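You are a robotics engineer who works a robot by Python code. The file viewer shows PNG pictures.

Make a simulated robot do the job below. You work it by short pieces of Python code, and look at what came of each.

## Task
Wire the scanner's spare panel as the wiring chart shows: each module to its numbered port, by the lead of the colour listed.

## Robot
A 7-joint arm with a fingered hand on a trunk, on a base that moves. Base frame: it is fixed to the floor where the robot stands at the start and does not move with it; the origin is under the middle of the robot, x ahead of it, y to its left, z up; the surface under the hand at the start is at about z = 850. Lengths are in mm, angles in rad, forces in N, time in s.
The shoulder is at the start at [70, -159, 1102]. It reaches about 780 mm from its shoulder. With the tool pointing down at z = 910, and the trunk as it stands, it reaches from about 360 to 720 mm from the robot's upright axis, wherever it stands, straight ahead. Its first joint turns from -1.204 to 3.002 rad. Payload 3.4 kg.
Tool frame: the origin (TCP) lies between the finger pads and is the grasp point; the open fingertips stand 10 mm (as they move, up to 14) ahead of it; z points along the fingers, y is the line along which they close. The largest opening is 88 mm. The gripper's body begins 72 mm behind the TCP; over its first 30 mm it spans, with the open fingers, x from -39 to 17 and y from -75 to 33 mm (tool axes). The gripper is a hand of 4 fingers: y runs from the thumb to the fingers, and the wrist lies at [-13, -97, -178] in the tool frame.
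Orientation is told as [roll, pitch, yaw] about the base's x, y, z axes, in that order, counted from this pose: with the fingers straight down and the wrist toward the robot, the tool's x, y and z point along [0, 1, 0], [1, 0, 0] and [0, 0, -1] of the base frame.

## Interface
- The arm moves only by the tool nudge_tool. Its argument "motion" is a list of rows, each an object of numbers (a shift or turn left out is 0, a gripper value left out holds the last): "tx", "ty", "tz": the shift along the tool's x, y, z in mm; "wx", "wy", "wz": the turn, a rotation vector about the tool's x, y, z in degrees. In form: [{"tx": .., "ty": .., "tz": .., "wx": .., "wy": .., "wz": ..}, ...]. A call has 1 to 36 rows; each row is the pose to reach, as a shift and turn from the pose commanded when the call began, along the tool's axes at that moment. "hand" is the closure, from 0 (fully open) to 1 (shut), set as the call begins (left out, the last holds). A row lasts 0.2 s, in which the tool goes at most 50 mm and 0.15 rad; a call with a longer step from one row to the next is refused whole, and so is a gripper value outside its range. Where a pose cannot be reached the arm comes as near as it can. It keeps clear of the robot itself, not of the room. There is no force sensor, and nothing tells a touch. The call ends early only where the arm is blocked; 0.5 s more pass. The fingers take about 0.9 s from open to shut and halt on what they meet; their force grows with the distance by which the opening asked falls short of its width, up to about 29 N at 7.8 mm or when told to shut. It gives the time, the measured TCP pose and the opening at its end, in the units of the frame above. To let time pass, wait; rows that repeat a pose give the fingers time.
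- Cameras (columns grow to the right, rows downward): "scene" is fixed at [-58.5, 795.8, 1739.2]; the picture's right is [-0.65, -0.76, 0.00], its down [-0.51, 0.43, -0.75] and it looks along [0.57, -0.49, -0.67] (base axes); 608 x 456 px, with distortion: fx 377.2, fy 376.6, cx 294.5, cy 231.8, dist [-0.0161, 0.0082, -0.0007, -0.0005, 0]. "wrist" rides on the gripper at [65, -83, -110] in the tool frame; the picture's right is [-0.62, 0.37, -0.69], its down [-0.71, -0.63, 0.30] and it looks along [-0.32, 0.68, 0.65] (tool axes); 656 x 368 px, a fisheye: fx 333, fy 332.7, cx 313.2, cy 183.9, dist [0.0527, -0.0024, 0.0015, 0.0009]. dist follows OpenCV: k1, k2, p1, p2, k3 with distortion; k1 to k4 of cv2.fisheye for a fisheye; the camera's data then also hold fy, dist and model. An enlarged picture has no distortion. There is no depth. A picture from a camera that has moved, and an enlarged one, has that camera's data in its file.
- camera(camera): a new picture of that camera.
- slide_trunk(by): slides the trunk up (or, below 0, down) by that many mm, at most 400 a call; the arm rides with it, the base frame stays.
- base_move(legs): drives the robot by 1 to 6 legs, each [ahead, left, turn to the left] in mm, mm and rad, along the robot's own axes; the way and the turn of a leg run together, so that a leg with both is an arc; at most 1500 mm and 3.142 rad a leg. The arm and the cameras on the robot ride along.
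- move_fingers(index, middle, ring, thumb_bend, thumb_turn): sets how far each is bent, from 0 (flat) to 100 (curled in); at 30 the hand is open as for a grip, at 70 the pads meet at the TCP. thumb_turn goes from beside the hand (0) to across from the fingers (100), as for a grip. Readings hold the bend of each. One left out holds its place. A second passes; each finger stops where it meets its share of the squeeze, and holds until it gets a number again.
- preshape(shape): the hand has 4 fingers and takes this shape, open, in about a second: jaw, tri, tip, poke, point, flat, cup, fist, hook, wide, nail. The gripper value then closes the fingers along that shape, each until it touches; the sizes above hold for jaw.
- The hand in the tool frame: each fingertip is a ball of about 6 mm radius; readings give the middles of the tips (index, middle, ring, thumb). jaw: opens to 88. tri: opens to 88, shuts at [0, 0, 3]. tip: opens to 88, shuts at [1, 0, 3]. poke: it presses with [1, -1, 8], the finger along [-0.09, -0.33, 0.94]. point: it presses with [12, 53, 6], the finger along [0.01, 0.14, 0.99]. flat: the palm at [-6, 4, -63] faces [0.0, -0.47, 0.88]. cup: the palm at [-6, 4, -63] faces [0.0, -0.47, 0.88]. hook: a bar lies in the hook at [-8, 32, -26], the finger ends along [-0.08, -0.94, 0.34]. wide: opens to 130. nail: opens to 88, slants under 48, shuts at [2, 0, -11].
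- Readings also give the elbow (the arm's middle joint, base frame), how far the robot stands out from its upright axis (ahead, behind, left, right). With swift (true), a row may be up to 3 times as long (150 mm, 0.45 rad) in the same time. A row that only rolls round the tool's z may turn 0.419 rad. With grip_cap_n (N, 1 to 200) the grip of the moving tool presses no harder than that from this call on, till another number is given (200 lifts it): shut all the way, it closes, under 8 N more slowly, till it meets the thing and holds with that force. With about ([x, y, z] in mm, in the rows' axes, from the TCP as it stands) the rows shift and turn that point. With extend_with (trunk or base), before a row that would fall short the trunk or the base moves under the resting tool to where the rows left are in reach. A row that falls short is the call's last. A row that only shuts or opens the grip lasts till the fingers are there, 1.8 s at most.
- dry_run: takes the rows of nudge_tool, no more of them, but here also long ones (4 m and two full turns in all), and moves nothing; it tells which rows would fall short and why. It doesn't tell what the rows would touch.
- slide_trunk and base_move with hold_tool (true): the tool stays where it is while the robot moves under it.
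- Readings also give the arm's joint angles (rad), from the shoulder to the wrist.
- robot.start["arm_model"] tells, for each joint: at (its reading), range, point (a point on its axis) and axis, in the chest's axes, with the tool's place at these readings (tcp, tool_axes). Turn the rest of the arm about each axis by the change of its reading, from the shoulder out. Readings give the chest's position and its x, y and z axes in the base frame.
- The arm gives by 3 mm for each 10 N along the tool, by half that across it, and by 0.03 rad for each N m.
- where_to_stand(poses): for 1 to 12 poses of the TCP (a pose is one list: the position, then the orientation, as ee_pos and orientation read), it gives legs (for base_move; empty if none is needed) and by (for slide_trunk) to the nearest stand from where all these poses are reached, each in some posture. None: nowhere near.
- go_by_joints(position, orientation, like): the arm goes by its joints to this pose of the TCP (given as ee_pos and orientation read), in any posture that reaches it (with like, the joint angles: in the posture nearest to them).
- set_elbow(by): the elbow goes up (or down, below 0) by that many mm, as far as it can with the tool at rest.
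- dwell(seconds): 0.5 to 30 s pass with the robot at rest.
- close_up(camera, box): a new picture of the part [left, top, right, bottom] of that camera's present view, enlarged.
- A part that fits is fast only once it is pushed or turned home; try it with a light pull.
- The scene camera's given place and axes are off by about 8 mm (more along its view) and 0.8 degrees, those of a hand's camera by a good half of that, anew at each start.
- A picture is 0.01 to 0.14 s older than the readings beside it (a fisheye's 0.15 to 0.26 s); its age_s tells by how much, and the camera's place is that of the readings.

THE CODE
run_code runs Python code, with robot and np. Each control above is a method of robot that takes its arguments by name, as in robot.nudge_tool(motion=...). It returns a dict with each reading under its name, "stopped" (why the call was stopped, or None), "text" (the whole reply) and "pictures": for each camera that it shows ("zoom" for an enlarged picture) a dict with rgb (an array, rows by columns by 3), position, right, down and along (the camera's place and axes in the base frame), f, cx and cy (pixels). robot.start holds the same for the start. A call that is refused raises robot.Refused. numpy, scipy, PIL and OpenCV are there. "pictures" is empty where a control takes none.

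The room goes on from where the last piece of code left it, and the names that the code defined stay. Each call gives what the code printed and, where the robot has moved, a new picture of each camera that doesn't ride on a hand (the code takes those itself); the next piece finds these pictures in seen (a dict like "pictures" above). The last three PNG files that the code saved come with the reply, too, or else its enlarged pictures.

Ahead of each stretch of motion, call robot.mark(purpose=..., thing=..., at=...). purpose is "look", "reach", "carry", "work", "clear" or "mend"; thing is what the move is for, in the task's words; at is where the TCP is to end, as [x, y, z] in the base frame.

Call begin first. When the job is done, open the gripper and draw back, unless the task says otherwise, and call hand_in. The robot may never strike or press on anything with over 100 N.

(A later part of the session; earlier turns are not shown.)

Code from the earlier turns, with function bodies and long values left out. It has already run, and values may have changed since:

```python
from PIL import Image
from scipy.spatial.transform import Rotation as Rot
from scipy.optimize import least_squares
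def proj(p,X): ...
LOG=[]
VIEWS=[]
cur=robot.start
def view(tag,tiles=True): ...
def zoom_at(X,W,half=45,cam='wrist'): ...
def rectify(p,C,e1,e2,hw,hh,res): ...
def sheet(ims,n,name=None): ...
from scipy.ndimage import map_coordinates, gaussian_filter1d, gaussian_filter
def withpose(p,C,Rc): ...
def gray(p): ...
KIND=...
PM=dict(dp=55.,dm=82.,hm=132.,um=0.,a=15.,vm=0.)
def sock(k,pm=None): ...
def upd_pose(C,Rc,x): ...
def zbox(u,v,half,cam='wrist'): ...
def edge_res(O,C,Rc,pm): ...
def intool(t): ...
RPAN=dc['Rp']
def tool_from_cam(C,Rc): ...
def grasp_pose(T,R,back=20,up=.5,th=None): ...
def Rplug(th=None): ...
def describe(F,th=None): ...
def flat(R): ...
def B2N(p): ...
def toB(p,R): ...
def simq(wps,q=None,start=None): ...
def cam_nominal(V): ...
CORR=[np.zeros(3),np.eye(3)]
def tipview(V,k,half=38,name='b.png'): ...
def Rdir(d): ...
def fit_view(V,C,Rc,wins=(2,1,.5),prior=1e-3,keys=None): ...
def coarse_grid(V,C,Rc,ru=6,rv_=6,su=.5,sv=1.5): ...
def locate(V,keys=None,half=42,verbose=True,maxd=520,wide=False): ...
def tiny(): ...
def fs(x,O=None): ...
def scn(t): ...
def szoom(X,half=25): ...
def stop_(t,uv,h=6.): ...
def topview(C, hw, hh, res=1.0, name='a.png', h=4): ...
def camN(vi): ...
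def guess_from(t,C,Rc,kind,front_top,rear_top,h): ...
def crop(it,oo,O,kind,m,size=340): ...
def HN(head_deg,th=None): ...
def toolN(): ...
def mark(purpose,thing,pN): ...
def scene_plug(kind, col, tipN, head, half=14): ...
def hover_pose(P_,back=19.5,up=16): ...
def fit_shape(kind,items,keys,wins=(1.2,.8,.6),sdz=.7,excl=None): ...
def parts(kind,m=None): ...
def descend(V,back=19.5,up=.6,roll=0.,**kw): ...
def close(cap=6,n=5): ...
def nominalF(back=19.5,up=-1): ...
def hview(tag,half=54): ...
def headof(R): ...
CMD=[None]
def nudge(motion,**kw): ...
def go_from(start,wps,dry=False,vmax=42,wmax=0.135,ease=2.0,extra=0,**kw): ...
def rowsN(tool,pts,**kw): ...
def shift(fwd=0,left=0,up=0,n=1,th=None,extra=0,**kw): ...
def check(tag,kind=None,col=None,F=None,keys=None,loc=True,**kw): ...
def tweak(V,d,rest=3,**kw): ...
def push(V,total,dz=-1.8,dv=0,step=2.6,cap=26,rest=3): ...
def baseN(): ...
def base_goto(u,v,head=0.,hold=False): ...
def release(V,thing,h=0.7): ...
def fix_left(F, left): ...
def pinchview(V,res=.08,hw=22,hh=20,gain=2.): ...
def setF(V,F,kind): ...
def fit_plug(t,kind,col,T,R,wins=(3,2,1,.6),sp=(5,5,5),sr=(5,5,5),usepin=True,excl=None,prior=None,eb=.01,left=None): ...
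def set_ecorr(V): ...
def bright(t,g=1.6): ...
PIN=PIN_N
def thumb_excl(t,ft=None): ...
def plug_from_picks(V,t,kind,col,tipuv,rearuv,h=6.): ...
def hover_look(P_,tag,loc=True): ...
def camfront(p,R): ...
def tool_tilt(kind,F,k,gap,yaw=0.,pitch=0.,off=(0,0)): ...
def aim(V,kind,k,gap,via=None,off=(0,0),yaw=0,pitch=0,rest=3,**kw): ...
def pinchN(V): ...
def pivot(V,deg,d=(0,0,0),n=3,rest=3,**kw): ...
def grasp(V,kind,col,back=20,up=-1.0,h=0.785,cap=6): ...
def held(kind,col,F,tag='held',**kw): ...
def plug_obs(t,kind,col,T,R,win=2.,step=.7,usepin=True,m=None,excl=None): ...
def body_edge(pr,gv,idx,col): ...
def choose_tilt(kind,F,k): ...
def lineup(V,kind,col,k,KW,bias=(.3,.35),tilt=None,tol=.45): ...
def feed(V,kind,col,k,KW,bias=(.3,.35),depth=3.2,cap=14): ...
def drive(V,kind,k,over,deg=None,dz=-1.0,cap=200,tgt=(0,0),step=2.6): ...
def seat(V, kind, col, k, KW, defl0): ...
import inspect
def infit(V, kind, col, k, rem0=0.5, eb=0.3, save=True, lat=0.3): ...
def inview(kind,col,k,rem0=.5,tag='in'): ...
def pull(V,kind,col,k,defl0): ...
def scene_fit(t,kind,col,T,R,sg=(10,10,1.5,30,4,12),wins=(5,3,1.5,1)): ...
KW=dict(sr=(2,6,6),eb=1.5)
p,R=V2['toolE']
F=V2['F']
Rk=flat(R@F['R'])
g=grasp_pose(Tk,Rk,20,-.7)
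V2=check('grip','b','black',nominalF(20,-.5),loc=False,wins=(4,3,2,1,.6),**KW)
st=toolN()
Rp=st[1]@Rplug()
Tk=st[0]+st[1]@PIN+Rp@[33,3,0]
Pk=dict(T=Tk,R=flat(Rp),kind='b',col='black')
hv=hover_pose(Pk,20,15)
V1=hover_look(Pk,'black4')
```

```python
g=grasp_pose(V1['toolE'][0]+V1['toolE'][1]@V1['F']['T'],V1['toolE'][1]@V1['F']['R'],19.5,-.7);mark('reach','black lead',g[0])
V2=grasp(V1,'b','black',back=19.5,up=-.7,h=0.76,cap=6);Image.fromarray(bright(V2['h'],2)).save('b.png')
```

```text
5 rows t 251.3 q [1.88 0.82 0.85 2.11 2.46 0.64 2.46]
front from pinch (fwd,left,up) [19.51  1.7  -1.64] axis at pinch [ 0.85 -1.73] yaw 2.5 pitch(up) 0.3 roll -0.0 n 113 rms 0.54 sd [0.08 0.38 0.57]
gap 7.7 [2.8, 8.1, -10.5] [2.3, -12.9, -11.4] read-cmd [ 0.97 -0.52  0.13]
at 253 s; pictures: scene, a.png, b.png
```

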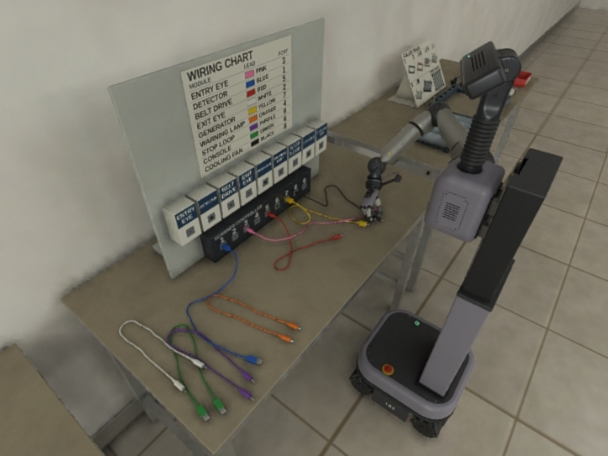

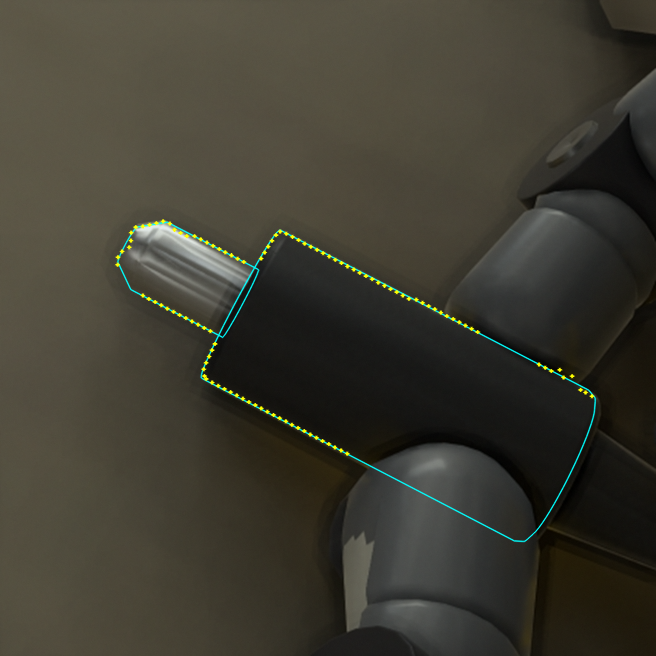

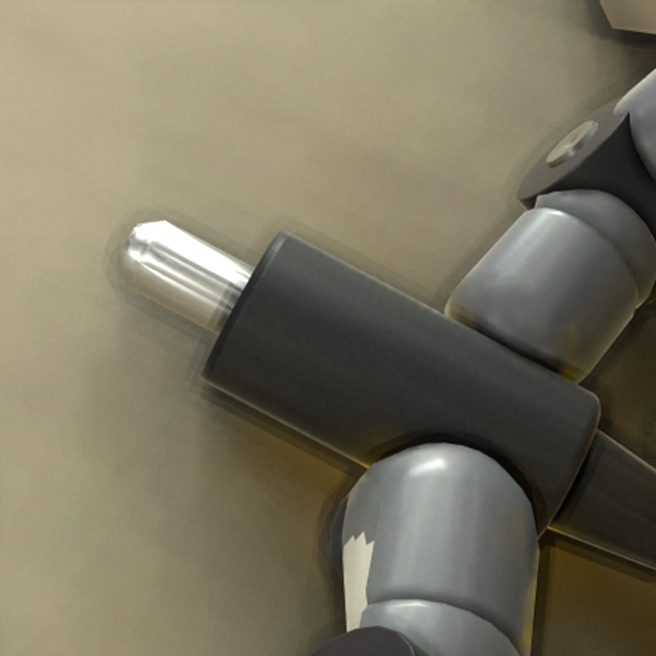

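```python
KW=dict(sr=(3,6,6),eb=1.5);st=toolN();F=fix_left(V2['F'],1.6);tg=tool_tilt('b',F,'m9',10.5,1,0)
wps=[(st[0]+[0,0,25],st[1]),([-265,-285,45],HN(205)),([-205,-315,100],HN(272)),([-105,-322,125],HN(340)),tg]
q=simq([toB(np.array(p,float),R) for p,R in wps],start=toB(*st));print(q[::4],camfront(*tg))
mark('carry','black lead',tg[0]);go_from(st,wps,extra=4,wmax=.145,vmax=40,grip_cap_n=10)
V=check('m','b','black',F,**KW);tipview(V,'m9');print({k:1 for k in V['z']},np.sqrt(np.diag(V['cov'])))
Image.fromarray(np.asarray(V['W']['rgb']).astype(np.uint8)).save('c.png')
```

```text
[[ 1.88  0.85  0.88  2.12  2.43  0.67  2.5   0.  ]
 [ 1.84  0.75  1.2   1.87  2.53  1.26  2.29  0.  ]
 [ 1.82  0.52  1.3   1.6   2.53  1.72  1.95  0.  ]
 [ 1.93  0.32  1.21  1.47  2.46  1.99  1.5   1.43]
 [ 2.17  0.12  0.95  1.47  2.37  1.99  0.87  2.87]
 [ 2.26  0.11  0.95  1.58  2.06  1.92  0.4   0.  ]
 [ 2.29  0.17  0.9   1.61  1.72  1.68 -0.1   0.  ]] -16.21646587630106
30 rows t 259.0 q [ 2.35  0.11  0.76  1.57  1.75  1.47 -0.25]
panel n 40 rms 0.02 POOR tool [ -37.65 -322.1   121.46] true-cmd [-0.78  0.37 -0.78] [ 0.22 -0.13 -0.16] ee-true [1.13 2.01 0.72]
front from pinch (fwd,left,up) [19.84  2.71  1.74] axis at pinch [ 2.27 -1.33] yaw 1.3 pitch(up) 8.8 roll 0.1 n 113 rms 0.29 sd [0.03 0.24 0.35]
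 -> m9 tip [-12.43  -0.19   3.27] front [-21.46  -0.1    1.88] yaw,pitch [-0.57  8.74] roll 0.4 gap 5.7
{'m9': 1} [0.22 0.32 0.33 0.48 0.15 0.19]
at 259 s; pictures: scene, a.png, b.png, c.png
```

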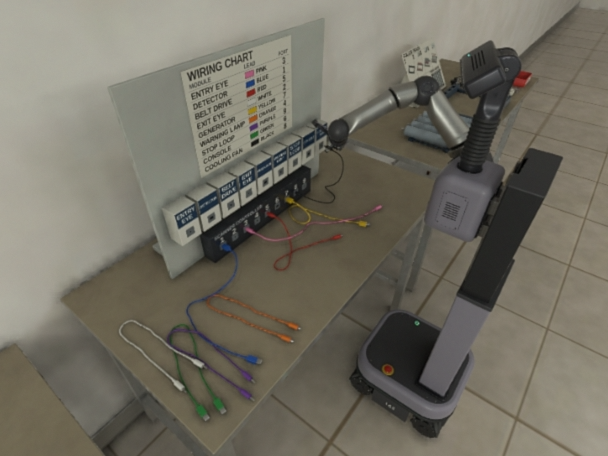

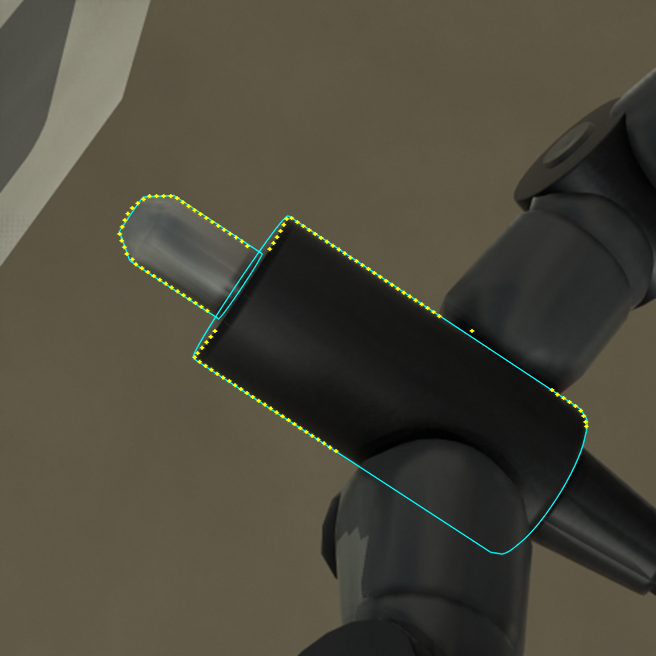

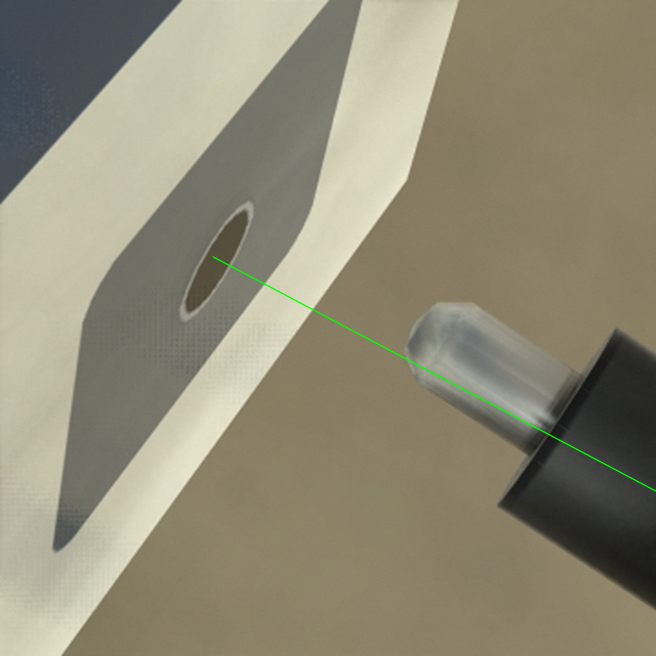

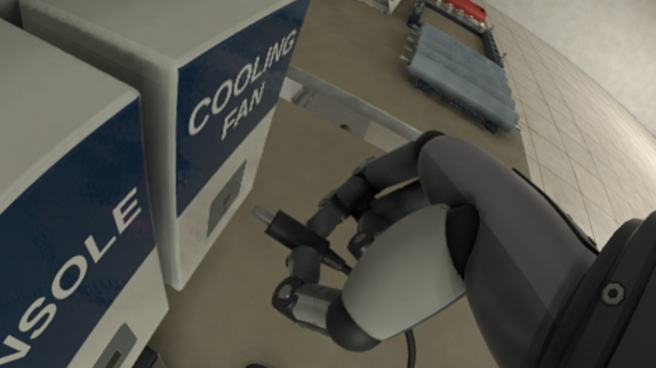

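```python
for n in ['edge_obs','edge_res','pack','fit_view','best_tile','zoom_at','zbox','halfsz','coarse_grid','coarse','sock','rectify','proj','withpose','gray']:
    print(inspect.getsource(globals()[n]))
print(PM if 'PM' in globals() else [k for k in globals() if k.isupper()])
tiny()
```

```text
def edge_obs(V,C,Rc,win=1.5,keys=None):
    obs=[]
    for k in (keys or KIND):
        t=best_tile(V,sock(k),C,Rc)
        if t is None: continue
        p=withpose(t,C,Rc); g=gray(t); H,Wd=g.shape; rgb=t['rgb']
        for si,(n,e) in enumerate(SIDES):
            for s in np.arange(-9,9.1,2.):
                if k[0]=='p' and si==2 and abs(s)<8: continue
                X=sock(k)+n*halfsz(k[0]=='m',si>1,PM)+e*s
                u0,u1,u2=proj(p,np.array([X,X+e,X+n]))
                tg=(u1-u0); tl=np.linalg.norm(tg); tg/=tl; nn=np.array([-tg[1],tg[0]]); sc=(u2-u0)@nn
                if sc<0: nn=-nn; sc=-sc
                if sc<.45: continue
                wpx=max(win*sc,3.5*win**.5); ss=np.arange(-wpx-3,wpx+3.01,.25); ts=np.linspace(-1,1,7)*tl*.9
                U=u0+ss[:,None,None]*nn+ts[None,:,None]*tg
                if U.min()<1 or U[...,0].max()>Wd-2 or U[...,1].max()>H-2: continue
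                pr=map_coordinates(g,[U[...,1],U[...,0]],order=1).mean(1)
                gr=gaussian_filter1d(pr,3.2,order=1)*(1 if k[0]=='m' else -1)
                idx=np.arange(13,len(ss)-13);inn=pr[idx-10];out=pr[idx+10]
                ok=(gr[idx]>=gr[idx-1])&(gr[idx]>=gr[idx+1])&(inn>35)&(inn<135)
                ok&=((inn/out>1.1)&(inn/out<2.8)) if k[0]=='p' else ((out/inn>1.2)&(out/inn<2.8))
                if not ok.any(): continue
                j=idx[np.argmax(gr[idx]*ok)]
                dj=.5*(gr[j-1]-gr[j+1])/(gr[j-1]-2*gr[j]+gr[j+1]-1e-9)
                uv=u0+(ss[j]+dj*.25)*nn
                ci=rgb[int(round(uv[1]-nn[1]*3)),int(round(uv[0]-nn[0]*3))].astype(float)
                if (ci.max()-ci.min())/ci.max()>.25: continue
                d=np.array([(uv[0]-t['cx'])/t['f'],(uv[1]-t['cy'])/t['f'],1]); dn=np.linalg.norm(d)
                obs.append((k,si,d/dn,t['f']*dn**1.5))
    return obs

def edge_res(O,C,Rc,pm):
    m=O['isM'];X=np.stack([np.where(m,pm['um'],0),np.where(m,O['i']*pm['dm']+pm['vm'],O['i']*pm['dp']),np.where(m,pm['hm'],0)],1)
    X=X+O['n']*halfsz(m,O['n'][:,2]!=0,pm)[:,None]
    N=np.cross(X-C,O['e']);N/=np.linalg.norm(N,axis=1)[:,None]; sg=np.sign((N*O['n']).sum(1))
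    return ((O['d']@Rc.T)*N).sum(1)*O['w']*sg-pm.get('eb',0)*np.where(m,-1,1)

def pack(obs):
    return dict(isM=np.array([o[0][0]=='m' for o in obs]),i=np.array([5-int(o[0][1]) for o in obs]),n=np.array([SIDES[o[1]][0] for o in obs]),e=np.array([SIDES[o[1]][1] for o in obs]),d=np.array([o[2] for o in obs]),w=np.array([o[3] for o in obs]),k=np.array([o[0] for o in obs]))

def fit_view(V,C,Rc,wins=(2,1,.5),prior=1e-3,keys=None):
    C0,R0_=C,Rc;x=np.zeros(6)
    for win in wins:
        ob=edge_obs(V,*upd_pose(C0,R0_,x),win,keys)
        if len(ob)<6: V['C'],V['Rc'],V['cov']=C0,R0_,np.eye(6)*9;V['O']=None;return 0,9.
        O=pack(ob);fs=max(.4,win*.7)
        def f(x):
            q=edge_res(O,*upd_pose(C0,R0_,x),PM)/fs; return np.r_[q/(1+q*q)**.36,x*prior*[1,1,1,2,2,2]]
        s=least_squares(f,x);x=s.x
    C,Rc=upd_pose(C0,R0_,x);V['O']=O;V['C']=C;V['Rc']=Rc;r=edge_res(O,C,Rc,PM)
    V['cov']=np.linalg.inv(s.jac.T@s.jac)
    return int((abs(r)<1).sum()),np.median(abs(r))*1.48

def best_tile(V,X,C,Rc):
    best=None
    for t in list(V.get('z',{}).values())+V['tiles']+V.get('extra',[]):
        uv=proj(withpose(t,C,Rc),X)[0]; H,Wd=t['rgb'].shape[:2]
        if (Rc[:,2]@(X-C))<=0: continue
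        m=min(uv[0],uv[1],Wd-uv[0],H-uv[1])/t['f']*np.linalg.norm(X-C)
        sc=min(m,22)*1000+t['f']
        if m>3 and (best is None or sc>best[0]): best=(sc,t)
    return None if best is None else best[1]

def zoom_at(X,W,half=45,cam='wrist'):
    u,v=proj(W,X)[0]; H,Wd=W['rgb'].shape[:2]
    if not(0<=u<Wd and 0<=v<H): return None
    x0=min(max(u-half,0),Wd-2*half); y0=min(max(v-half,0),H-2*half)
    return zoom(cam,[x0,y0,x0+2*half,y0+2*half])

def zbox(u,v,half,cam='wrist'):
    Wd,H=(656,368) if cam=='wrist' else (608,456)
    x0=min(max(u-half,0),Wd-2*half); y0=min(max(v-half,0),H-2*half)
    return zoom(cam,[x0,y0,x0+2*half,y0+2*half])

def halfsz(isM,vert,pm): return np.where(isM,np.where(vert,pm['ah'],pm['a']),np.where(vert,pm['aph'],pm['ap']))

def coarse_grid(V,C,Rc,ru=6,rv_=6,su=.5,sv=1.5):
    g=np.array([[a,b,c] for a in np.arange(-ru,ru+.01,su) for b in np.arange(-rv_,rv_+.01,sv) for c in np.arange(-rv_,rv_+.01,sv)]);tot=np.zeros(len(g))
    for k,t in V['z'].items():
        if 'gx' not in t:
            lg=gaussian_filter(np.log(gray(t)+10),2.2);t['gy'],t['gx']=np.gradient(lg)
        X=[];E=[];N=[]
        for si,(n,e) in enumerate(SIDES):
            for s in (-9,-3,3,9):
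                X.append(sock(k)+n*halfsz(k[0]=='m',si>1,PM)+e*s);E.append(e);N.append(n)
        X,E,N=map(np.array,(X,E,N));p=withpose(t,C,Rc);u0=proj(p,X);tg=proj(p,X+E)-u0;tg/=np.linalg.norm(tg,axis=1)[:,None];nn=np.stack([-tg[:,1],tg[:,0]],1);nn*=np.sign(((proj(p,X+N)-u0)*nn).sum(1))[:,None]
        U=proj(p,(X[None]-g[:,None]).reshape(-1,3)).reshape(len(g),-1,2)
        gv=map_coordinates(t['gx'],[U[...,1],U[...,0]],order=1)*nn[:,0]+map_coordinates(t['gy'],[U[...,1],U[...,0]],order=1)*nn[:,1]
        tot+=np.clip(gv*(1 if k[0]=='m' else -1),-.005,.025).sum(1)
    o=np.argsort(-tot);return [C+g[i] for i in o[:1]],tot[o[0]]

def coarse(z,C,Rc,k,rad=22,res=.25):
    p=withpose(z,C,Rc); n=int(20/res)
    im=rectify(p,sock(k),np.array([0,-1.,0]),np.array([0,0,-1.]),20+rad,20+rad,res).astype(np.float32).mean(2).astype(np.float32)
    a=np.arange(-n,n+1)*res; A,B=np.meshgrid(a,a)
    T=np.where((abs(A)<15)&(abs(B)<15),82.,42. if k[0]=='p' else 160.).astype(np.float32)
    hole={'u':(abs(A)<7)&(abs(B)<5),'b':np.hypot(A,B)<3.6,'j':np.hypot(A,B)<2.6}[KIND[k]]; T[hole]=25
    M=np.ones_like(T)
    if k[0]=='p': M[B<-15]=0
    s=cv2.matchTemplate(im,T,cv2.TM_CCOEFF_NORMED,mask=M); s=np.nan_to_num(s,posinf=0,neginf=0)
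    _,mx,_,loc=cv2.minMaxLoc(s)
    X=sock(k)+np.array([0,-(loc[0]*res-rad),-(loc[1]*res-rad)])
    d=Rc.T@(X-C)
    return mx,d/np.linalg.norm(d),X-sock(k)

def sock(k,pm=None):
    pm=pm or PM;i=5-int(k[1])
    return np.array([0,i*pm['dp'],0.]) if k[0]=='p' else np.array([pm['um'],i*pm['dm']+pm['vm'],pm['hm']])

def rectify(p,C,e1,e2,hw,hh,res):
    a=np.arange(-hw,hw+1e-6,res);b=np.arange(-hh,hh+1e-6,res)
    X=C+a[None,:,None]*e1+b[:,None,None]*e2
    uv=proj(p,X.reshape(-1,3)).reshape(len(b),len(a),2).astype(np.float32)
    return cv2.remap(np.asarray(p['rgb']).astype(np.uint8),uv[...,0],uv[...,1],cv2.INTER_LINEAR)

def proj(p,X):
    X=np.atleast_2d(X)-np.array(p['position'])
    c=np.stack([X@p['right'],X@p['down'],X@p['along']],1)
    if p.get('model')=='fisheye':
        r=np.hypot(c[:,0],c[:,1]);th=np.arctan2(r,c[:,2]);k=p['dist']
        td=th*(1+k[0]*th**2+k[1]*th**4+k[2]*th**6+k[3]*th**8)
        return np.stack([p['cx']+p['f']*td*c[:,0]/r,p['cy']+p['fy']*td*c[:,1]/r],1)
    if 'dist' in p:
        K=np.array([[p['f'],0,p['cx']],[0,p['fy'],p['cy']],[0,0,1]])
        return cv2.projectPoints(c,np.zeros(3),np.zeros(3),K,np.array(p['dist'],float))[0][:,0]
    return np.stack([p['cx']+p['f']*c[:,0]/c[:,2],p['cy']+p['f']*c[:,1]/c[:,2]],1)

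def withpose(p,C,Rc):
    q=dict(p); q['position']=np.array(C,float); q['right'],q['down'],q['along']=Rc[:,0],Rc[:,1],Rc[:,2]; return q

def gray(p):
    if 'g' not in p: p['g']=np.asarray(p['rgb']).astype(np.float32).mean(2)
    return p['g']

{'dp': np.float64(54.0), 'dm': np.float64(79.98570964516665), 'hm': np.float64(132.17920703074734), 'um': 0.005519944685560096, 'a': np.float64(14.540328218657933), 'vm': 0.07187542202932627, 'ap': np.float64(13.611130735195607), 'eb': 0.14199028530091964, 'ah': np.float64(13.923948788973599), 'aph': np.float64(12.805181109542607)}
at 259 s; pictures: a.png
```

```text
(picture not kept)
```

```python
good=[W_ for W_ in VIEWS if W_.get('C') is not None and W_.get('O') is not None and len(W_['O']['k'])>100]
for i,W_ in enumerate(good):
    if i%3==0 or W_['C'][0]<-60: print(i,W_['tag'],W_['C'],len(W_['O']['k']),sorted(set(W_['O']['k'])),len(W_['tiles']))
def face(W_,k,t=None,res=.25):
    p=withpose(t or W_['W'],W_['C'],W_['Rc']);im=rectify(p,sock(k)+[0,0,25],np.array([0,-1.,0]),np.array([0,0,-1.]),60,75,res);return np.clip(im*1.3,0,255).astype(np.uint8)
ims=[face(V,'m9')]
far=[W_ for W_ in good if W_['C'][0]<-60]
for W_ in far[:5]:
    k=min([k for k in KIND if k[0]=='m'],key=lambda k:abs(sock(k)[1]-W_['C'][1]+100));ims.append(face(W_,k))
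sheet(ims,3,'a.png');pass
```

```text
0 start [-380.33 -138.24  352.15] 334 [np.str_('m7'), np.str_('m8'), np.str_('m9'), np.str_('p3'), np.str_('p4'), np.str_('p5'), np.str_('p6'), np.str_('p7'), np.str_('p8'), np.str_('p9')] 8
1 afterbase [-166.66    2.98  351.63] 496 [np.str_('m3'), np.str_('m4'), np.str_('m5'), np.str_('m6'), np.str_('m7'), np.str_('m9'), np.str_('p1'), np.str_('p2'), np.str_('p3'), np.str_('p4'), np.str_('p5'), np.str_('p6'), np.str_('p7'), np.str_('p8'), np.str_('p9')] 8
2 ins0 [-138.17   70.4   296.55] 427 [np.str_('m4'), np.str_('m5'), np.str_('m6'), np.str_('m7'), np.str_('m8'), np.str_('m9'), np.str_('p3'), np.str_('p4'), np.str_('p5'), np.str_('p6'), np.str_('p7'), np.str_('p8'), np.str_('p9')] 8
3 pre_red [-307.39 -246.09  146.38] 231 [np.str_('m1'), np.str_('m2'), np.str_('m3'), np.str_('m4'), np.str_('p1'), np.str_('p2'), np.str_('p3'), np.str_('p4'), np.str_('p5'), np.str_('p6')] 8
6 x [-32.26  76.24  86.99] 113 [np.str_('p4'), np.str_('p5'), np.str_('p6'), np.str_('p7'), np.str_('p8')] 0
9 x [-31.95  75.82  93.04] 152 [np.str_('p4'), np.str_('p5'), np.str_('p6'), np.str_('p7'), np.str_('p8'), np.str_('p9')] 0
12 x [-43.79  81.39 161.77] 167 [np.str_('p4'), np.str_('p5'), np.str_('p6'), np.str_('p7'), np.str_('p8'), np.str_('p9')] 0
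13 air [-77.72  91.61  96.65] 189 [np.str_('p4'), np.str_('p5'), np.str_('p6'), np.str_('p7'), np.str_('p8'), np.str_('p9')] 0
14 air [-77.86  91.39  96.58] 174 [np.str_('p4'), np.str_('p5'), np.str_('p6'), np.str_('p7'), np.str_('p8'), np.str_('p9')] 0
15 pre [-23.71  79.62 130.43] 114 [np.str_('p4'), np.str_('p5'), np.str_('p6'), np.str_('p7'), np.str_('p8'), np.str_('p9')] 0
18 s2 [ -8.68  79.48 129.49] 140 [np.str_('p4'), np.str_('p5'), np.str_('p6'), np.str_('p7'), np.str_('p8'), np.str_('p9')] 0
21 s5 [-30.62  81.5  129.2 ] 181 [np.str_('p4'), np.str_('p5'), np.str_('p6'), np.str_('p7'), np.str_('p8'), np.str_('p9')] 0
24 s8 [-27.56  81.66 128.42] 175 [np.str_('p4'), np.str_('p5'), np.str_('p6'), np.str_('p7'), np.str_('p8'), np.str_('p9')] 0
25 pre7 [-64.62 -23.56 126.91] 128 [np.str_('p6'), np.str_('p7'), np.str_('p8'), np.str_('p9')] 0
27 m7 [-43.32 -25.63 130.97] 122 [np.str_('p6'), np.str_('p7'), np.str_('p8'), np.str_('p9')] 0
30 m7 [-56.84 -28.76 130.76] 122 [np.str_('p6'), np.str_('p7'), np.str_('p8'), np.str_('p9')] 0
33 m7 [-37.91 -27.45 129.3 ] 111 [np.str_('p6'), np.str_('p7'), np.str_('p8'), np.str_('p9')] 0
36 m [-20.61 183.74 118.3 ] 145 [np.str_('p2'), np.str_('p3'), np.str_('p4'), np.str_('p5'), np.str_('p6'), np.str_('p7'), np.str_('p8')] 0
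39 in [-23.38 186.21 118.36] 156 [np.str_('p2'), np.str_('p3'), np.str_('p4'), np.str_('p5'), np.str_('p6'), np.str_('p7'), np.str_('p8')] 0
42 m [-28.84 296.27 116.43] 155 [np.str_('p1'), np.str_('p2'), np.str_('p3'), np.str_('p4'), np.str_('p5'), np.str_('p6')] 0
45 in [-18.8  298.28 114.31] 126 [np.str_('p1'), np.str_('p2'), np.str_('p3'), np.str_('p4'), np.str_('p5'), np.str_('p6')] 0
48 in [-16.26 298.75 114.32] 117 [np.str_('p1'), np.str_('p2'), np.str_('p3'), np.str_('p4'), np.str_('p5'), np.str_('p6')] 0
at 259 s; pictures: a.png
```

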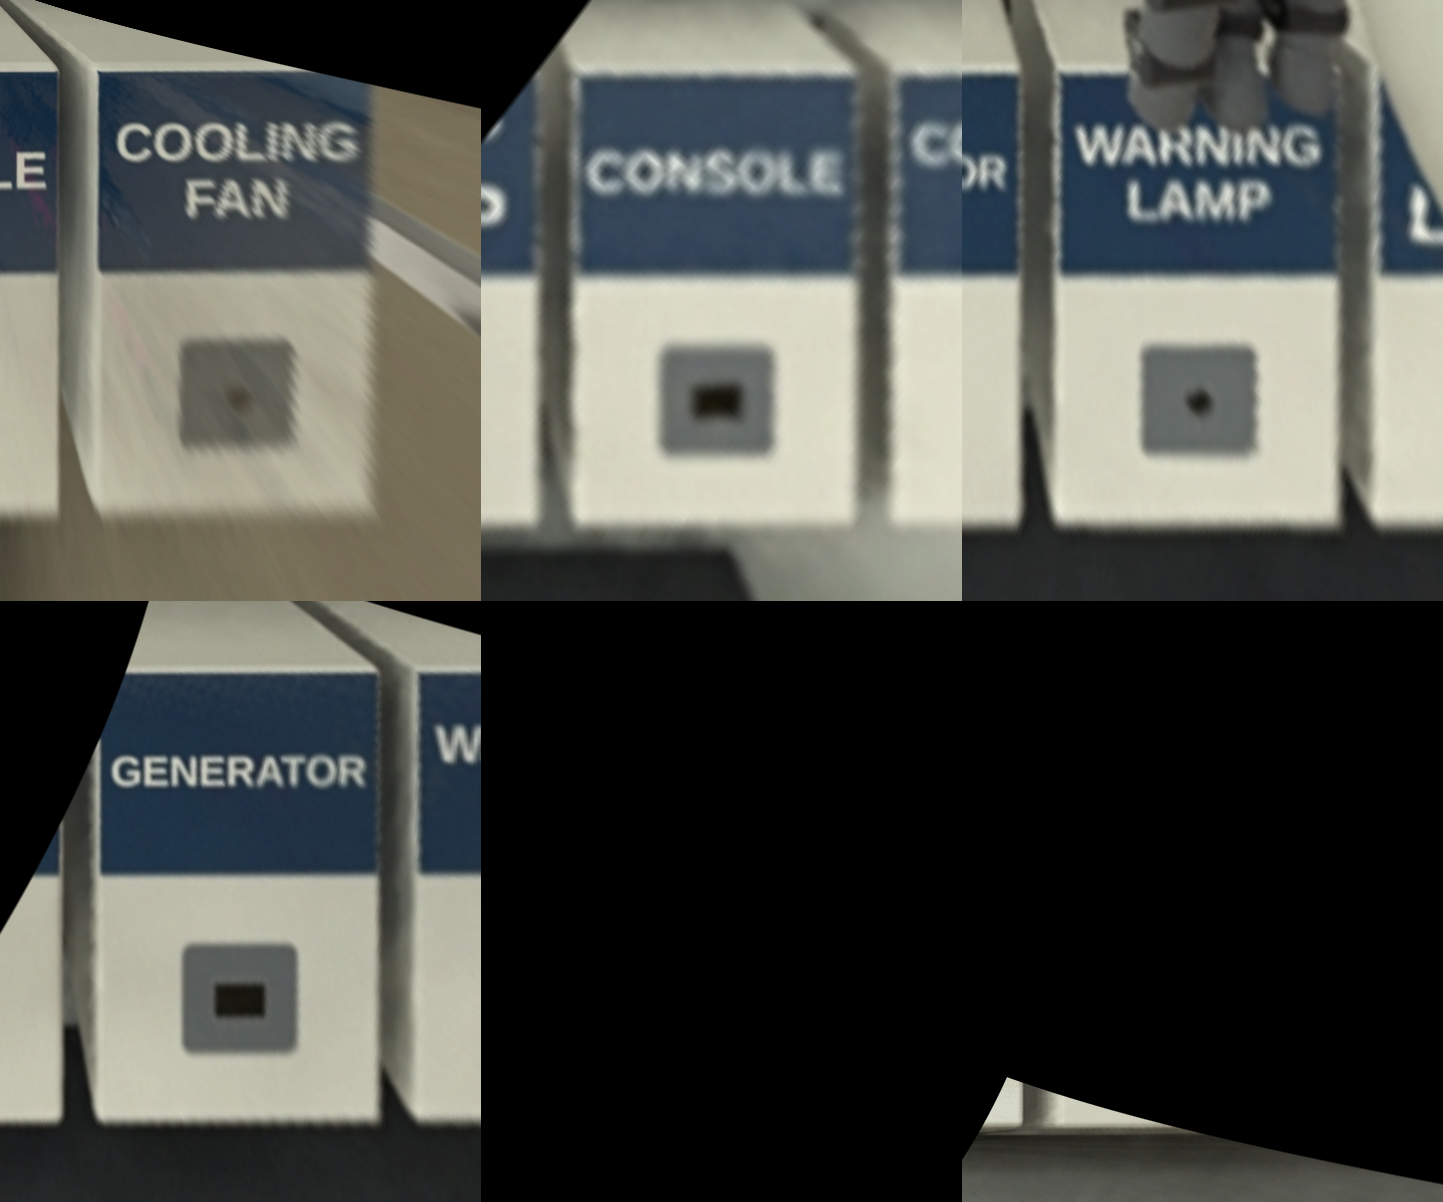

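```python
LB=dict(zt=81.7,zb=31.5,hw=35.0,du=0.0)
def lab_pts(keys):
    out=[]
    for k in keys:
        for s in np.arange(-30,30.1,5): out+= [(k,0,s),(k,1,s)]
        for s in np.arange(35,79,4): out.append((k,2,s))
    return out
LN=np.array([[0,0,1.],[0,0,-1.],[0,1.,0]]);LE=np.array([[0,1.,0],[0,1.,0],[0,0,1.]])
def lab_X(k,si,s,lb): return sock(k)+[lb['du'],s if si<2 else lb['hw'],[lb['zt'],lb['zb'],s][si]]
def lab_obs(V,C,Rc,win,keys):
    tl_=V.get('lt',[])+V['tiles'];ps=[withpose(t,C,Rc) for t in tl_];obs=[]
    for k,si,s in lab_pts(keys):
        X=lab_X(k,si,s,LB)
        if Rc[:,2]@(X-C)<8: continue
        best=None
        for t,p in zip(tl_,ps):
            if np.array(p['along'])@(X-C)<5: continue
            uv=proj(p,X)[0];H,Wd=t['rgb'].shape[:2]
            if min(uv[0],uv[1],Wd-uv[0],H-uv[1])>22 and (best is None or t['f']>best[0]['f']): best=(t,p)
        if best is None: continue
        t,p=best;g=gray(t);H,Wd=g.shape;n,e=LN[si],LE[si]
        u0,u1,u2=proj(p,np.array([X,X+e*.1,X+n*.1]));tg=(u1-u0)*10;tl=np.linalg.norm(tg);tg/=tl;nn=np.array([-tg[1],tg[0]]);sc=(u2-u0)@nn*10
        if sc<0: nn=-nn;sc=-sc
        if sc<.3: continue
        pxmm=t['f']/np.linalg.norm(X-C);wpx=max(win*pxmm*.5,3.5*win**.5);ss=np.arange(-wpx-3,wpx+3.01,.25);ts=np.linspace(-1,1,7)*min(tl*1.5,8)
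        U=u0+ss[:,None,None]*nn+ts[None,:,None]*tg
        if U.min()<1 or U[...,0].max()>Wd-2 or U[...,1].max()>H-2: continue
        pr=map_coordinates(g,[U[...,1],U[...,0]],order=1).mean(1);gr=gaussian_filter1d(pr,3.2,order=1)
        idx=np.arange(13,len(ss)-13);inn=pr[idx-10];out=pr[idx+10]
        ok=(gr[idx]>=gr[idx-1])&(gr[idx]>=gr[idx+1])&(out/inn>1.3)&(inn<110)
        if not ok.any(): continue
        j=idx[np.argmax(gr[idx]*ok)];dj=.5*(gr[j-1]-gr[j+1])/(gr[j-1]-2*gr[j]+gr[j+1]-1e-9);uv=u0+(ss[j]+dj*.25)*nn
        ci=t['rgb'][int(round(uv[1]-nn[1]*3)),int(round(uv[0]-nn[0]*3))].astype(float)
        if ci[2]<ci[0]*1.02: continue
        d=np.array([(uv[0]-t['cx'])/t['f'],(uv[1]-t['cy'])/t['f'],1]);dn=np.linalg.norm(d)
        obs.append((k,si,s,d/dn,min(t['f']*dn**1.5,1500)))
    if not obs: return None
    return dict(k=np.array([o[0] for o in obs]),si=np.array([o[1] for o in obs]),S=np.array([sock(o[0]) for o in obs]),d=np.array([o[3] for o in obs]),w=np.array([o[4] for o in obs]))
def lab_res(O,C,Rc,lb):
    if O is None: return np.zeros(0)
    si=O['si'];X=O['S']+np.stack([np.full(len(si),lb['du']),np.where(si==2,lb['hw'],0),np.where(si==0,lb['zt'],lb['zb'])],1)
    N=np.cross(X-C,LE[si]);N/=np.linalg.norm(N,axis=1)[:,None];sg=np.sign((N*LN[si]).sum(1))
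    return ((O['d']@Rc.T)*N).sum(1)*O['w']*sg
print({k:(v if np.ndim(v)<2 else '') for k,v in V['z']['m9'].items() if k in('f','cx','cy','along','position')},V['W']['along'])
V['lt']=[zbox(235,90,90),zbox(90,110,90),zbox(90,278,90)];V['extra']=[zbox(100,340,42)]
ims=[np.asarray(t['rgb']).astype(np.uint8) for t in V['lt']+V['extra']];sheet(ims,2,'a.png');print([t['f'] for t in V['lt']+V['extra']],[t['cx'] for t in V['lt']])
```

```text
{'position': array([ 820.2,  -69.8, 1148.6]), 'along': array([ 0.14, -0.67, -0.73]), 'f': 2411.0, 'cx': 980.1, 'cy': 208.8} [ 0.14 -0.67 -0.73]
[1013.3, 666.5, 639.8, 1415.9] [613.1, 935.2, 924.0]
at 259 s; pictures: a.png
```

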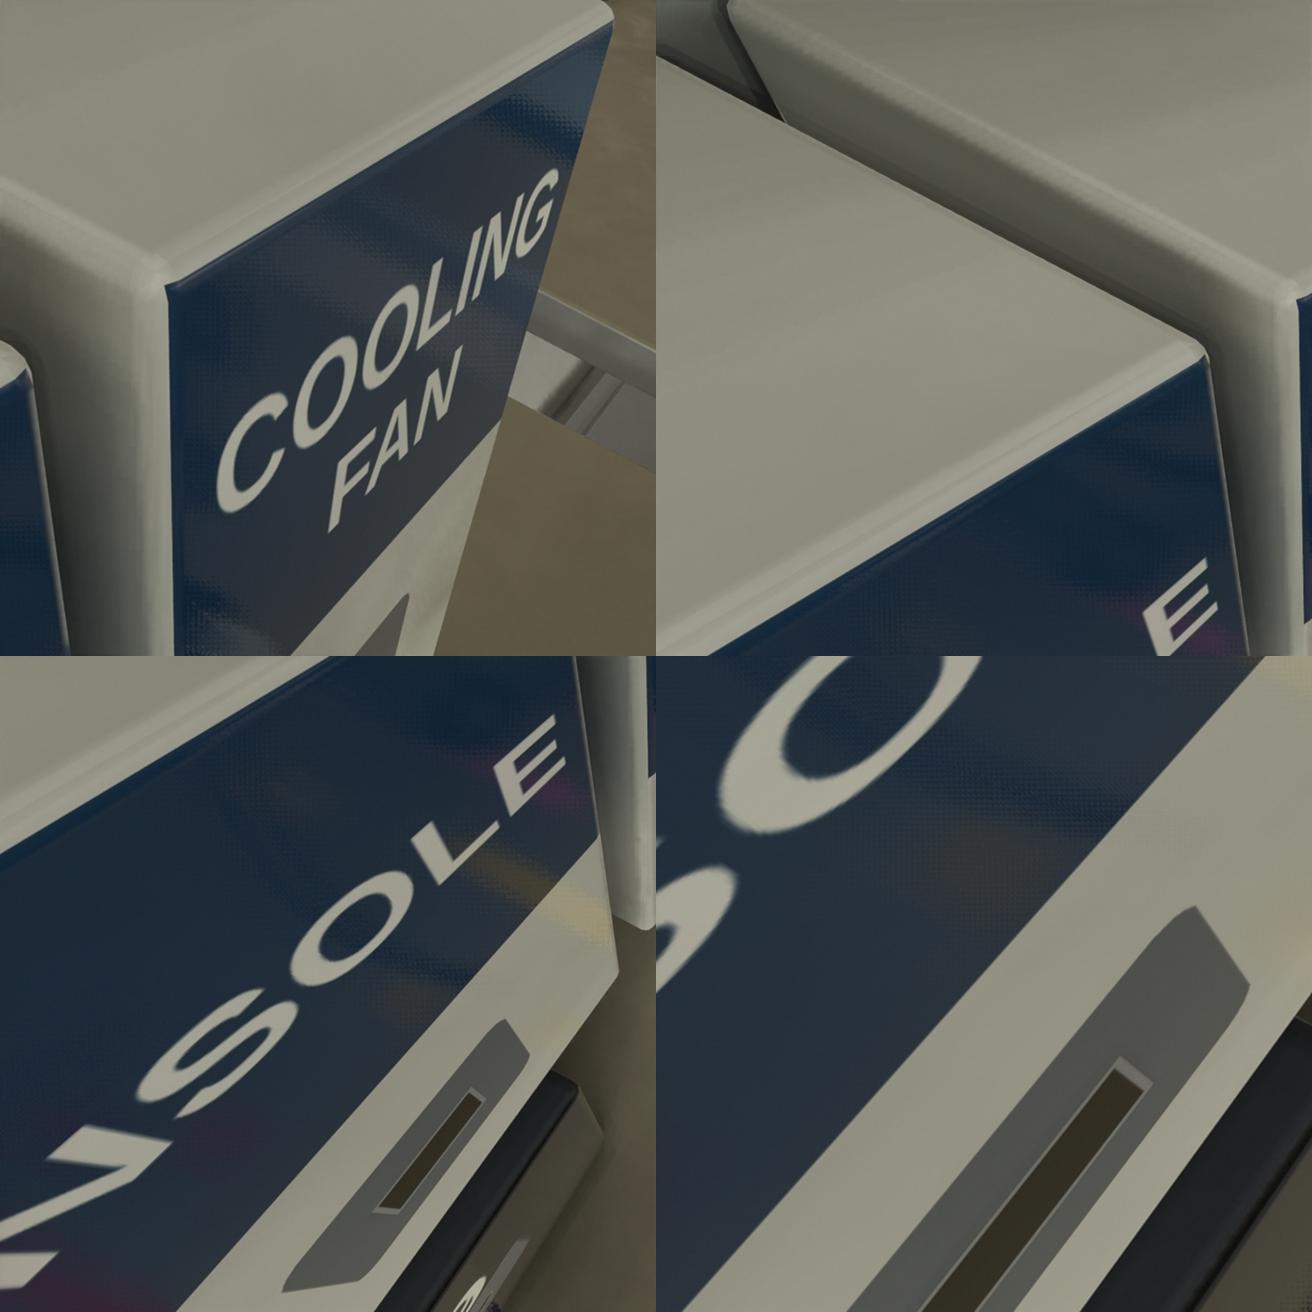

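```python
C1,R1=V['C'].copy(),V['Rc'].copy();V['extra']=[zbox(100,340,42),zbox(90,278,90),zbox(95,310,58)]
n,rms=fit_view(V,C1,R1,wins=(2,1,.7),prior=.1,keys=['m9','m8','m7','p9']);print(n,rms,V['C']-C1,np.degrees(Rot.from_matrix(V['Rc']@R1.T).as_rotvec()),np.sqrt(np.diag(V['cov'])),{k:int((V['O']['k']==k).sum()) for k in set(V['O']['k'])})
print(tool_from_cam(V['C'],V['Rc'])[0]-V['tool'][0])
MK=['m%d'%i for i in range(1,10)]
cal=[good[0],good[1],good[2],V];LO=[lab_obs(W_,W_['C'],W_['Rc'],2,MK) for W_ in cal];print([0 if o is None else len(o['si']) for o in LO])
def calib(cal,LO,fixdu=None):
    def f(x):
        lb=dict(zt=x[0],zb=x[1],hw=x[2],du=x[3] if fixdu is None else fixdu);r=[]
        for i,(W_,O) in enumerate(zip(cal,LO)):
            y=x[4+6*i:10+6*i];C,Rc=upd_pose(W_['C'],W_['Rc'],y);q=np.r_[edge_res(W_['O'],C,Rc,PM),lab_res(O,C,Rc,lb)]/.5;r+=[q/(1+q*q)**.36,y*.01]
        return np.concatenate(r+[[x[3]*.01]])
    s=least_squares(f,np.r_[LB['zt'],LB['zb'],LB['hw'],LB['du'],np.zeros(6*len(cal))]);x=s.x;lb=dict(zt=x[0],zb=x[1],hw=x[2],du=x[3])
    print(lb,np.sqrt(np.diag(np.linalg.inv(s.jac.T@s.jac)))[:4])
    for i,(W_,O) in enumerate(zip(cal,LO)):
        y=x[4+6*i:10+6*i];C,Rc=upd_pose(W_['C'],W_['Rc'],y);r=lab_res(O,C,Rc,lb)
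        print(W_['tag'],y,'plate rms %.2f'%(1.48*np.median(abs(edge_res(W_['O'],C,Rc,PM)))),[(round(float(np.median(r[O['si']==s_])),2),round(float(np.std(r[O['si']==s_])),2),int((O['si']==s_).sum())) for s_ in range(3) if (O['si']==s_).any()])
    return lb
lb=calib(cal,LO);tiny()
```

```text
90 0.1393783298525886 [-0.12  0.29  0.09] [-0.08 -0.01  0.02] [0.05 0.06 0.04 0.08 0.08 0.04] {np.str_('p9'): 11, np.str_('m8'): 40, np.str_('m9'): 40}
[-0.05  0.1   0.2 ]
[87, 172, 134, 42]
{'zt': np.float64(81.84678064008993), 'zb': np.float64(30.89744373747352), 'hw': np.float64(35.06730552362988), 'du': np.float64(0.2166883867009602)} [0.02 0.03 0.02 0.02]
start [-0.06  0.13 -0.01 -0.03 -0.02 -0.04] plate rms 0.07 [(-0.18, 0.02, 29), (-0.24, 0.07, 36), (-0.01, 0.04, 22)]
afterbase [-0.01 -0.02  0.02  0.01  0.    0.01] plate rms 0.16 [(-0.04, 0.06, 50), (0.08, 0.05, 67), (-0.02, 0.24, 55)]
ins0 [-0.01  0.01 -0.03 -0.01 -0.02 -0.  ] plate rms 0.22 [(0.13, 0.07, 23), (-0.07, 0.09, 68), (0.08, 0.08, 43)]
m [-0.02 -0.24  0.1   0.39 -0.02  0.05] plate rms 0.11 [(0.12, 0.18, 19), (1.28, 0.48, 17), (-0.01, 0.08, 6)]
at 259 s; pictures: a.png
```

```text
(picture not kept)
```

```python
_locate=locate
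def locate(V,keys=None,half=42,verbose=True,maxd=520,wide=False):
    _locate(V,keys,half,False,maxd,wide)
    if V['C'][2]>195 and V['C'][0]>-90 and V.get('O') is not None:
        i=int(np.clip(round(5-V['tool'][0][1]/80),1,9));q=withpose(V['W'],V['C'],V['Rc'])
        if i>1:
            u,v=proj(q,sock('m%d'%(i-1)))[0];u=float(np.clip(u,0,655));V['extra']=[zbox(u,340,42),zbox(u,310,58),zbox(u,278,90)]
        n1=V['n'];C1=V['C'].copy();R1=V['Rc'].copy();ks=[k for k in KIND if np.linalg.norm(sock(k)-C1)<330 and (k[0]=='p' or i-1<=int(k[1])<=i+2)]
        if C1[0]>-9: ks=[k for k in ks if k[0]=='m']
        n,rms=fit_view(V,C1,R1,wins=(2,1,.7),prior=.1,keys=ks);V['n']=n;V['rms']=rms;V['tool']=tool_from_cam(V['C'],V['Rc'])
        sd=np.sqrt(np.diag(V['cov']))[:3];V['ok']=n>=30 and rms<.6 and sd.max()<.8
        if V['O'] is not None: print('plates',{str(k):int((V['O']['k']==k).sum()) for k in sorted(set(V['O']['k']))},'sd',sd,'cam u %.1f'%V['C'][0])
        Cb,Rb=cam_nominal(V)
        if V['ok']: CORR[:]=[V['C']-B2N(Cb),V['Rc']@(RPAN.T@Rb).T]
    return V['tool']
V['tool']=tool_from_cam(V['C'],V['Rc']);V['ok']=True;setF(V,V['F'],'b')
print([(y,p,round(camfront(*tool_tilt('b',V['F'],'m9',-3.2,y,p)),1)) for y,p in((0,0),(0,3),(1,4),(2,4),(1,5),(2,5))])
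mark('work','black lead',sock('m9')+[-15,0,-9.5])
V,ok=lineup(V,'b','black','m9',KW,bias=(0,0),tilt=(1.5,4));print(ok);defl0=V['tool'][0]-CMD[0][0];tipview(V,'m9');pass
```

```text
=> m9 tip [-12.49  -0.06   3.48] yaw,pitch [-0.53  8.75]
[(0, 0, np.float64(15.5)), (0, 3, np.float64(8.9)), (1, 4, np.float64(5.1)), (2, 4, np.float64(3.7)), (1, 5, np.float64(2.9)), (2, 5, np.float64(1.4))]
tilt 1.5 4
7 rows t 260.5 q [ 2.31  0.11  0.77  1.47  1.77  1.49 -0.4 ]
plates {'m8': 27, 'm9': 39} sd [0.05 0.26 0.23] cam u -13.9
panel n 66 rms 0.06  tool [ -27.79 -322.25  119.78] true-cmd [-0.02  1.07 -1.11] [ 0.23 -0.07  0.  ] ee-true [1.28 0.7  1.9 ]
front from pinch (fwd,left,up) [19.86  2.48  1.55] axis at pinch [ 2.17 -1.51] yaw 0.9 pitch(up) 8.8 roll 0.1 n 111 rms 0.26 sd [0.05 0.26 0.38]
 -> m9 tip [-1.57  0.38 -0.79] front [-10.68   0.18  -1.41] yaw,pitch [1.27 3.88] roll 0.4 gap 5.7
plates {'m8': 25, 'm9': 39} sd [0.05 0.28 0.23] cam u -13.1
panel n 64 rms 0.04  tool [ -26.95 -322.89  121.11] true-cmd [ 0.54  0.77 -0.49] [ 0.23 -0.11  0.01] ee-true [ 1.55  1.84 -0.34]
front from pinch (fwd,left,up) [19.85  2.44  1.51] axis at pinch [ 2.14 -1.56] yaw 0.9 pitch(up) 8.8 roll 0.1 n 113 rms 0.28 sd [0.05 0.25 0.37]
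 -> m9 tip [-0.75 -0.29  0.53] front [-9.86 -0.49 -0.1 ] yaw,pitch [1.26 3.94] roll 0.4 gap 5.7
plates {'m8': 26, 'm9': 39} sd [0.06 0.27 0.23] cam u -13.4
panel n 65 rms 0.06  tool [ -27.18 -322.69  120.42] true-cmd [ 0.86  0.71 -0.71] [ 0.2  -0.12  0.02] ee-true [1.8  1.75 0.26]
front from pinch (fwd,left,up) [19.46  4.1   1.12] axis at pinch [ 2.57 -1.34] yaw 4.5 pitch(up) 7.2 roll -0.4 n 109 rms 0.16 sd [0.06 0.42 0.63]
 -> m9 tip [-1.44  2.14 -0.78] front [-10.53   1.37  -1.15] yaw,pitch [4.87 2.35] roll 0.2 gap 6.0
False
at 263 s; pictures: scene, a.png, b.png
```

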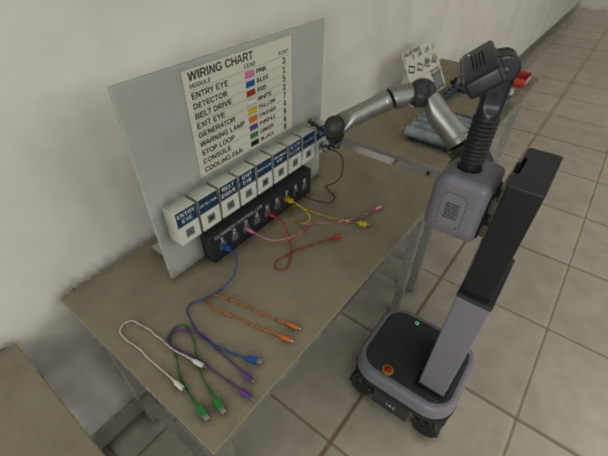

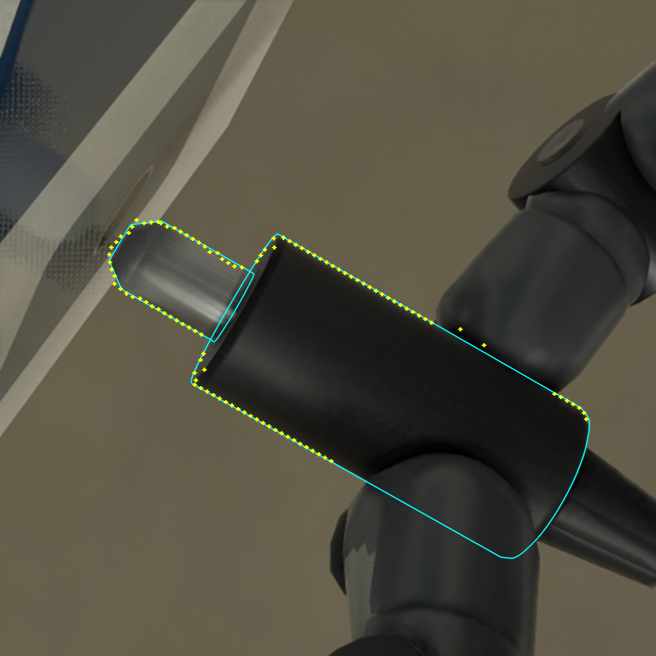

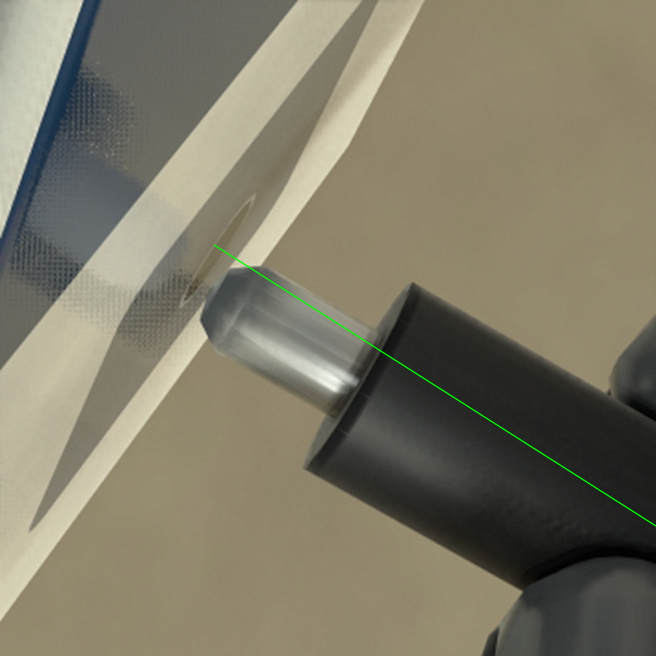

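```python
Vs=VIEWS[-3:];V=check('m','b','black',V['F'],**KW)
sheet([bright(W_['h'],1.7) for W_ in Vs+[V]],2,'a.png')
for r in LOG[-4:]: print(r['t'],r['ee_pos'],r['fingertips'][0],r['fingertips'][3],r['chest position'],r['joint angles'])
```

```text
plates {'m8': 26, 'm9': 39} sd [0.06 0.27 0.23] cam u -13.4
panel n 65 rms 0.05  tool [ -27.18 -322.69  120.42] true-cmd [ 0.86  0.72 -0.71] [ 0.21 -0.12  0.02] ee-true [1.8  1.74 0.26]
front from pinch (fwd,left,up) [19.46  3.95  0.88] axis at pinch [ 2.36 -1.63] yaw 4.7 pitch(up) 7.3 roll -0.4 n 107 rms 0.16 sd [0.06 0.4  0.61]
 -> m9 tip [-1.46  2.01 -0.98] front [-10.55   1.21  -1.39] yaw,pitch [5.   2.52] roll 0.2 gap 6.0
259.0 [830.6, -149.6, 1021.5] [3.3, 7.4, -9.7] [3.5, -11.4, -11.6] [266.3, -191.6, 1103.0] [2.354, 0.108, 0.763, 1.566, 1.745, 1.47, -0.25]
260.5 [840.7, -149.2, 1021.0] [3.3, 7.4, -9.7] [3.5, -11.4, -11.6] [266.4, -191.6, 1103.0] [2.313, 0.11, 0.773, 1.471, 1.772, 1.485, -0.398]
261.6 [841.7, -148.5, 1020.1] [3.3, 7.4, -9.7] [3.5, -11.4, -11.6] [266.4, -191.6, 1103.0] [2.313, 0.11, 0.773, 1.468, 1.772, 1.485, -0.4]
262.7 [841.7, -148.4, 1020.0] [2.9, 7.2, -9.6] [0.5, -12.6, -10.7] [266.4, -191.6, 1103.0] [2.313, 0.11, 0.773, 1.47, 1.772, 1.485, -0.4]
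at 263 s; pictures: a.png
```

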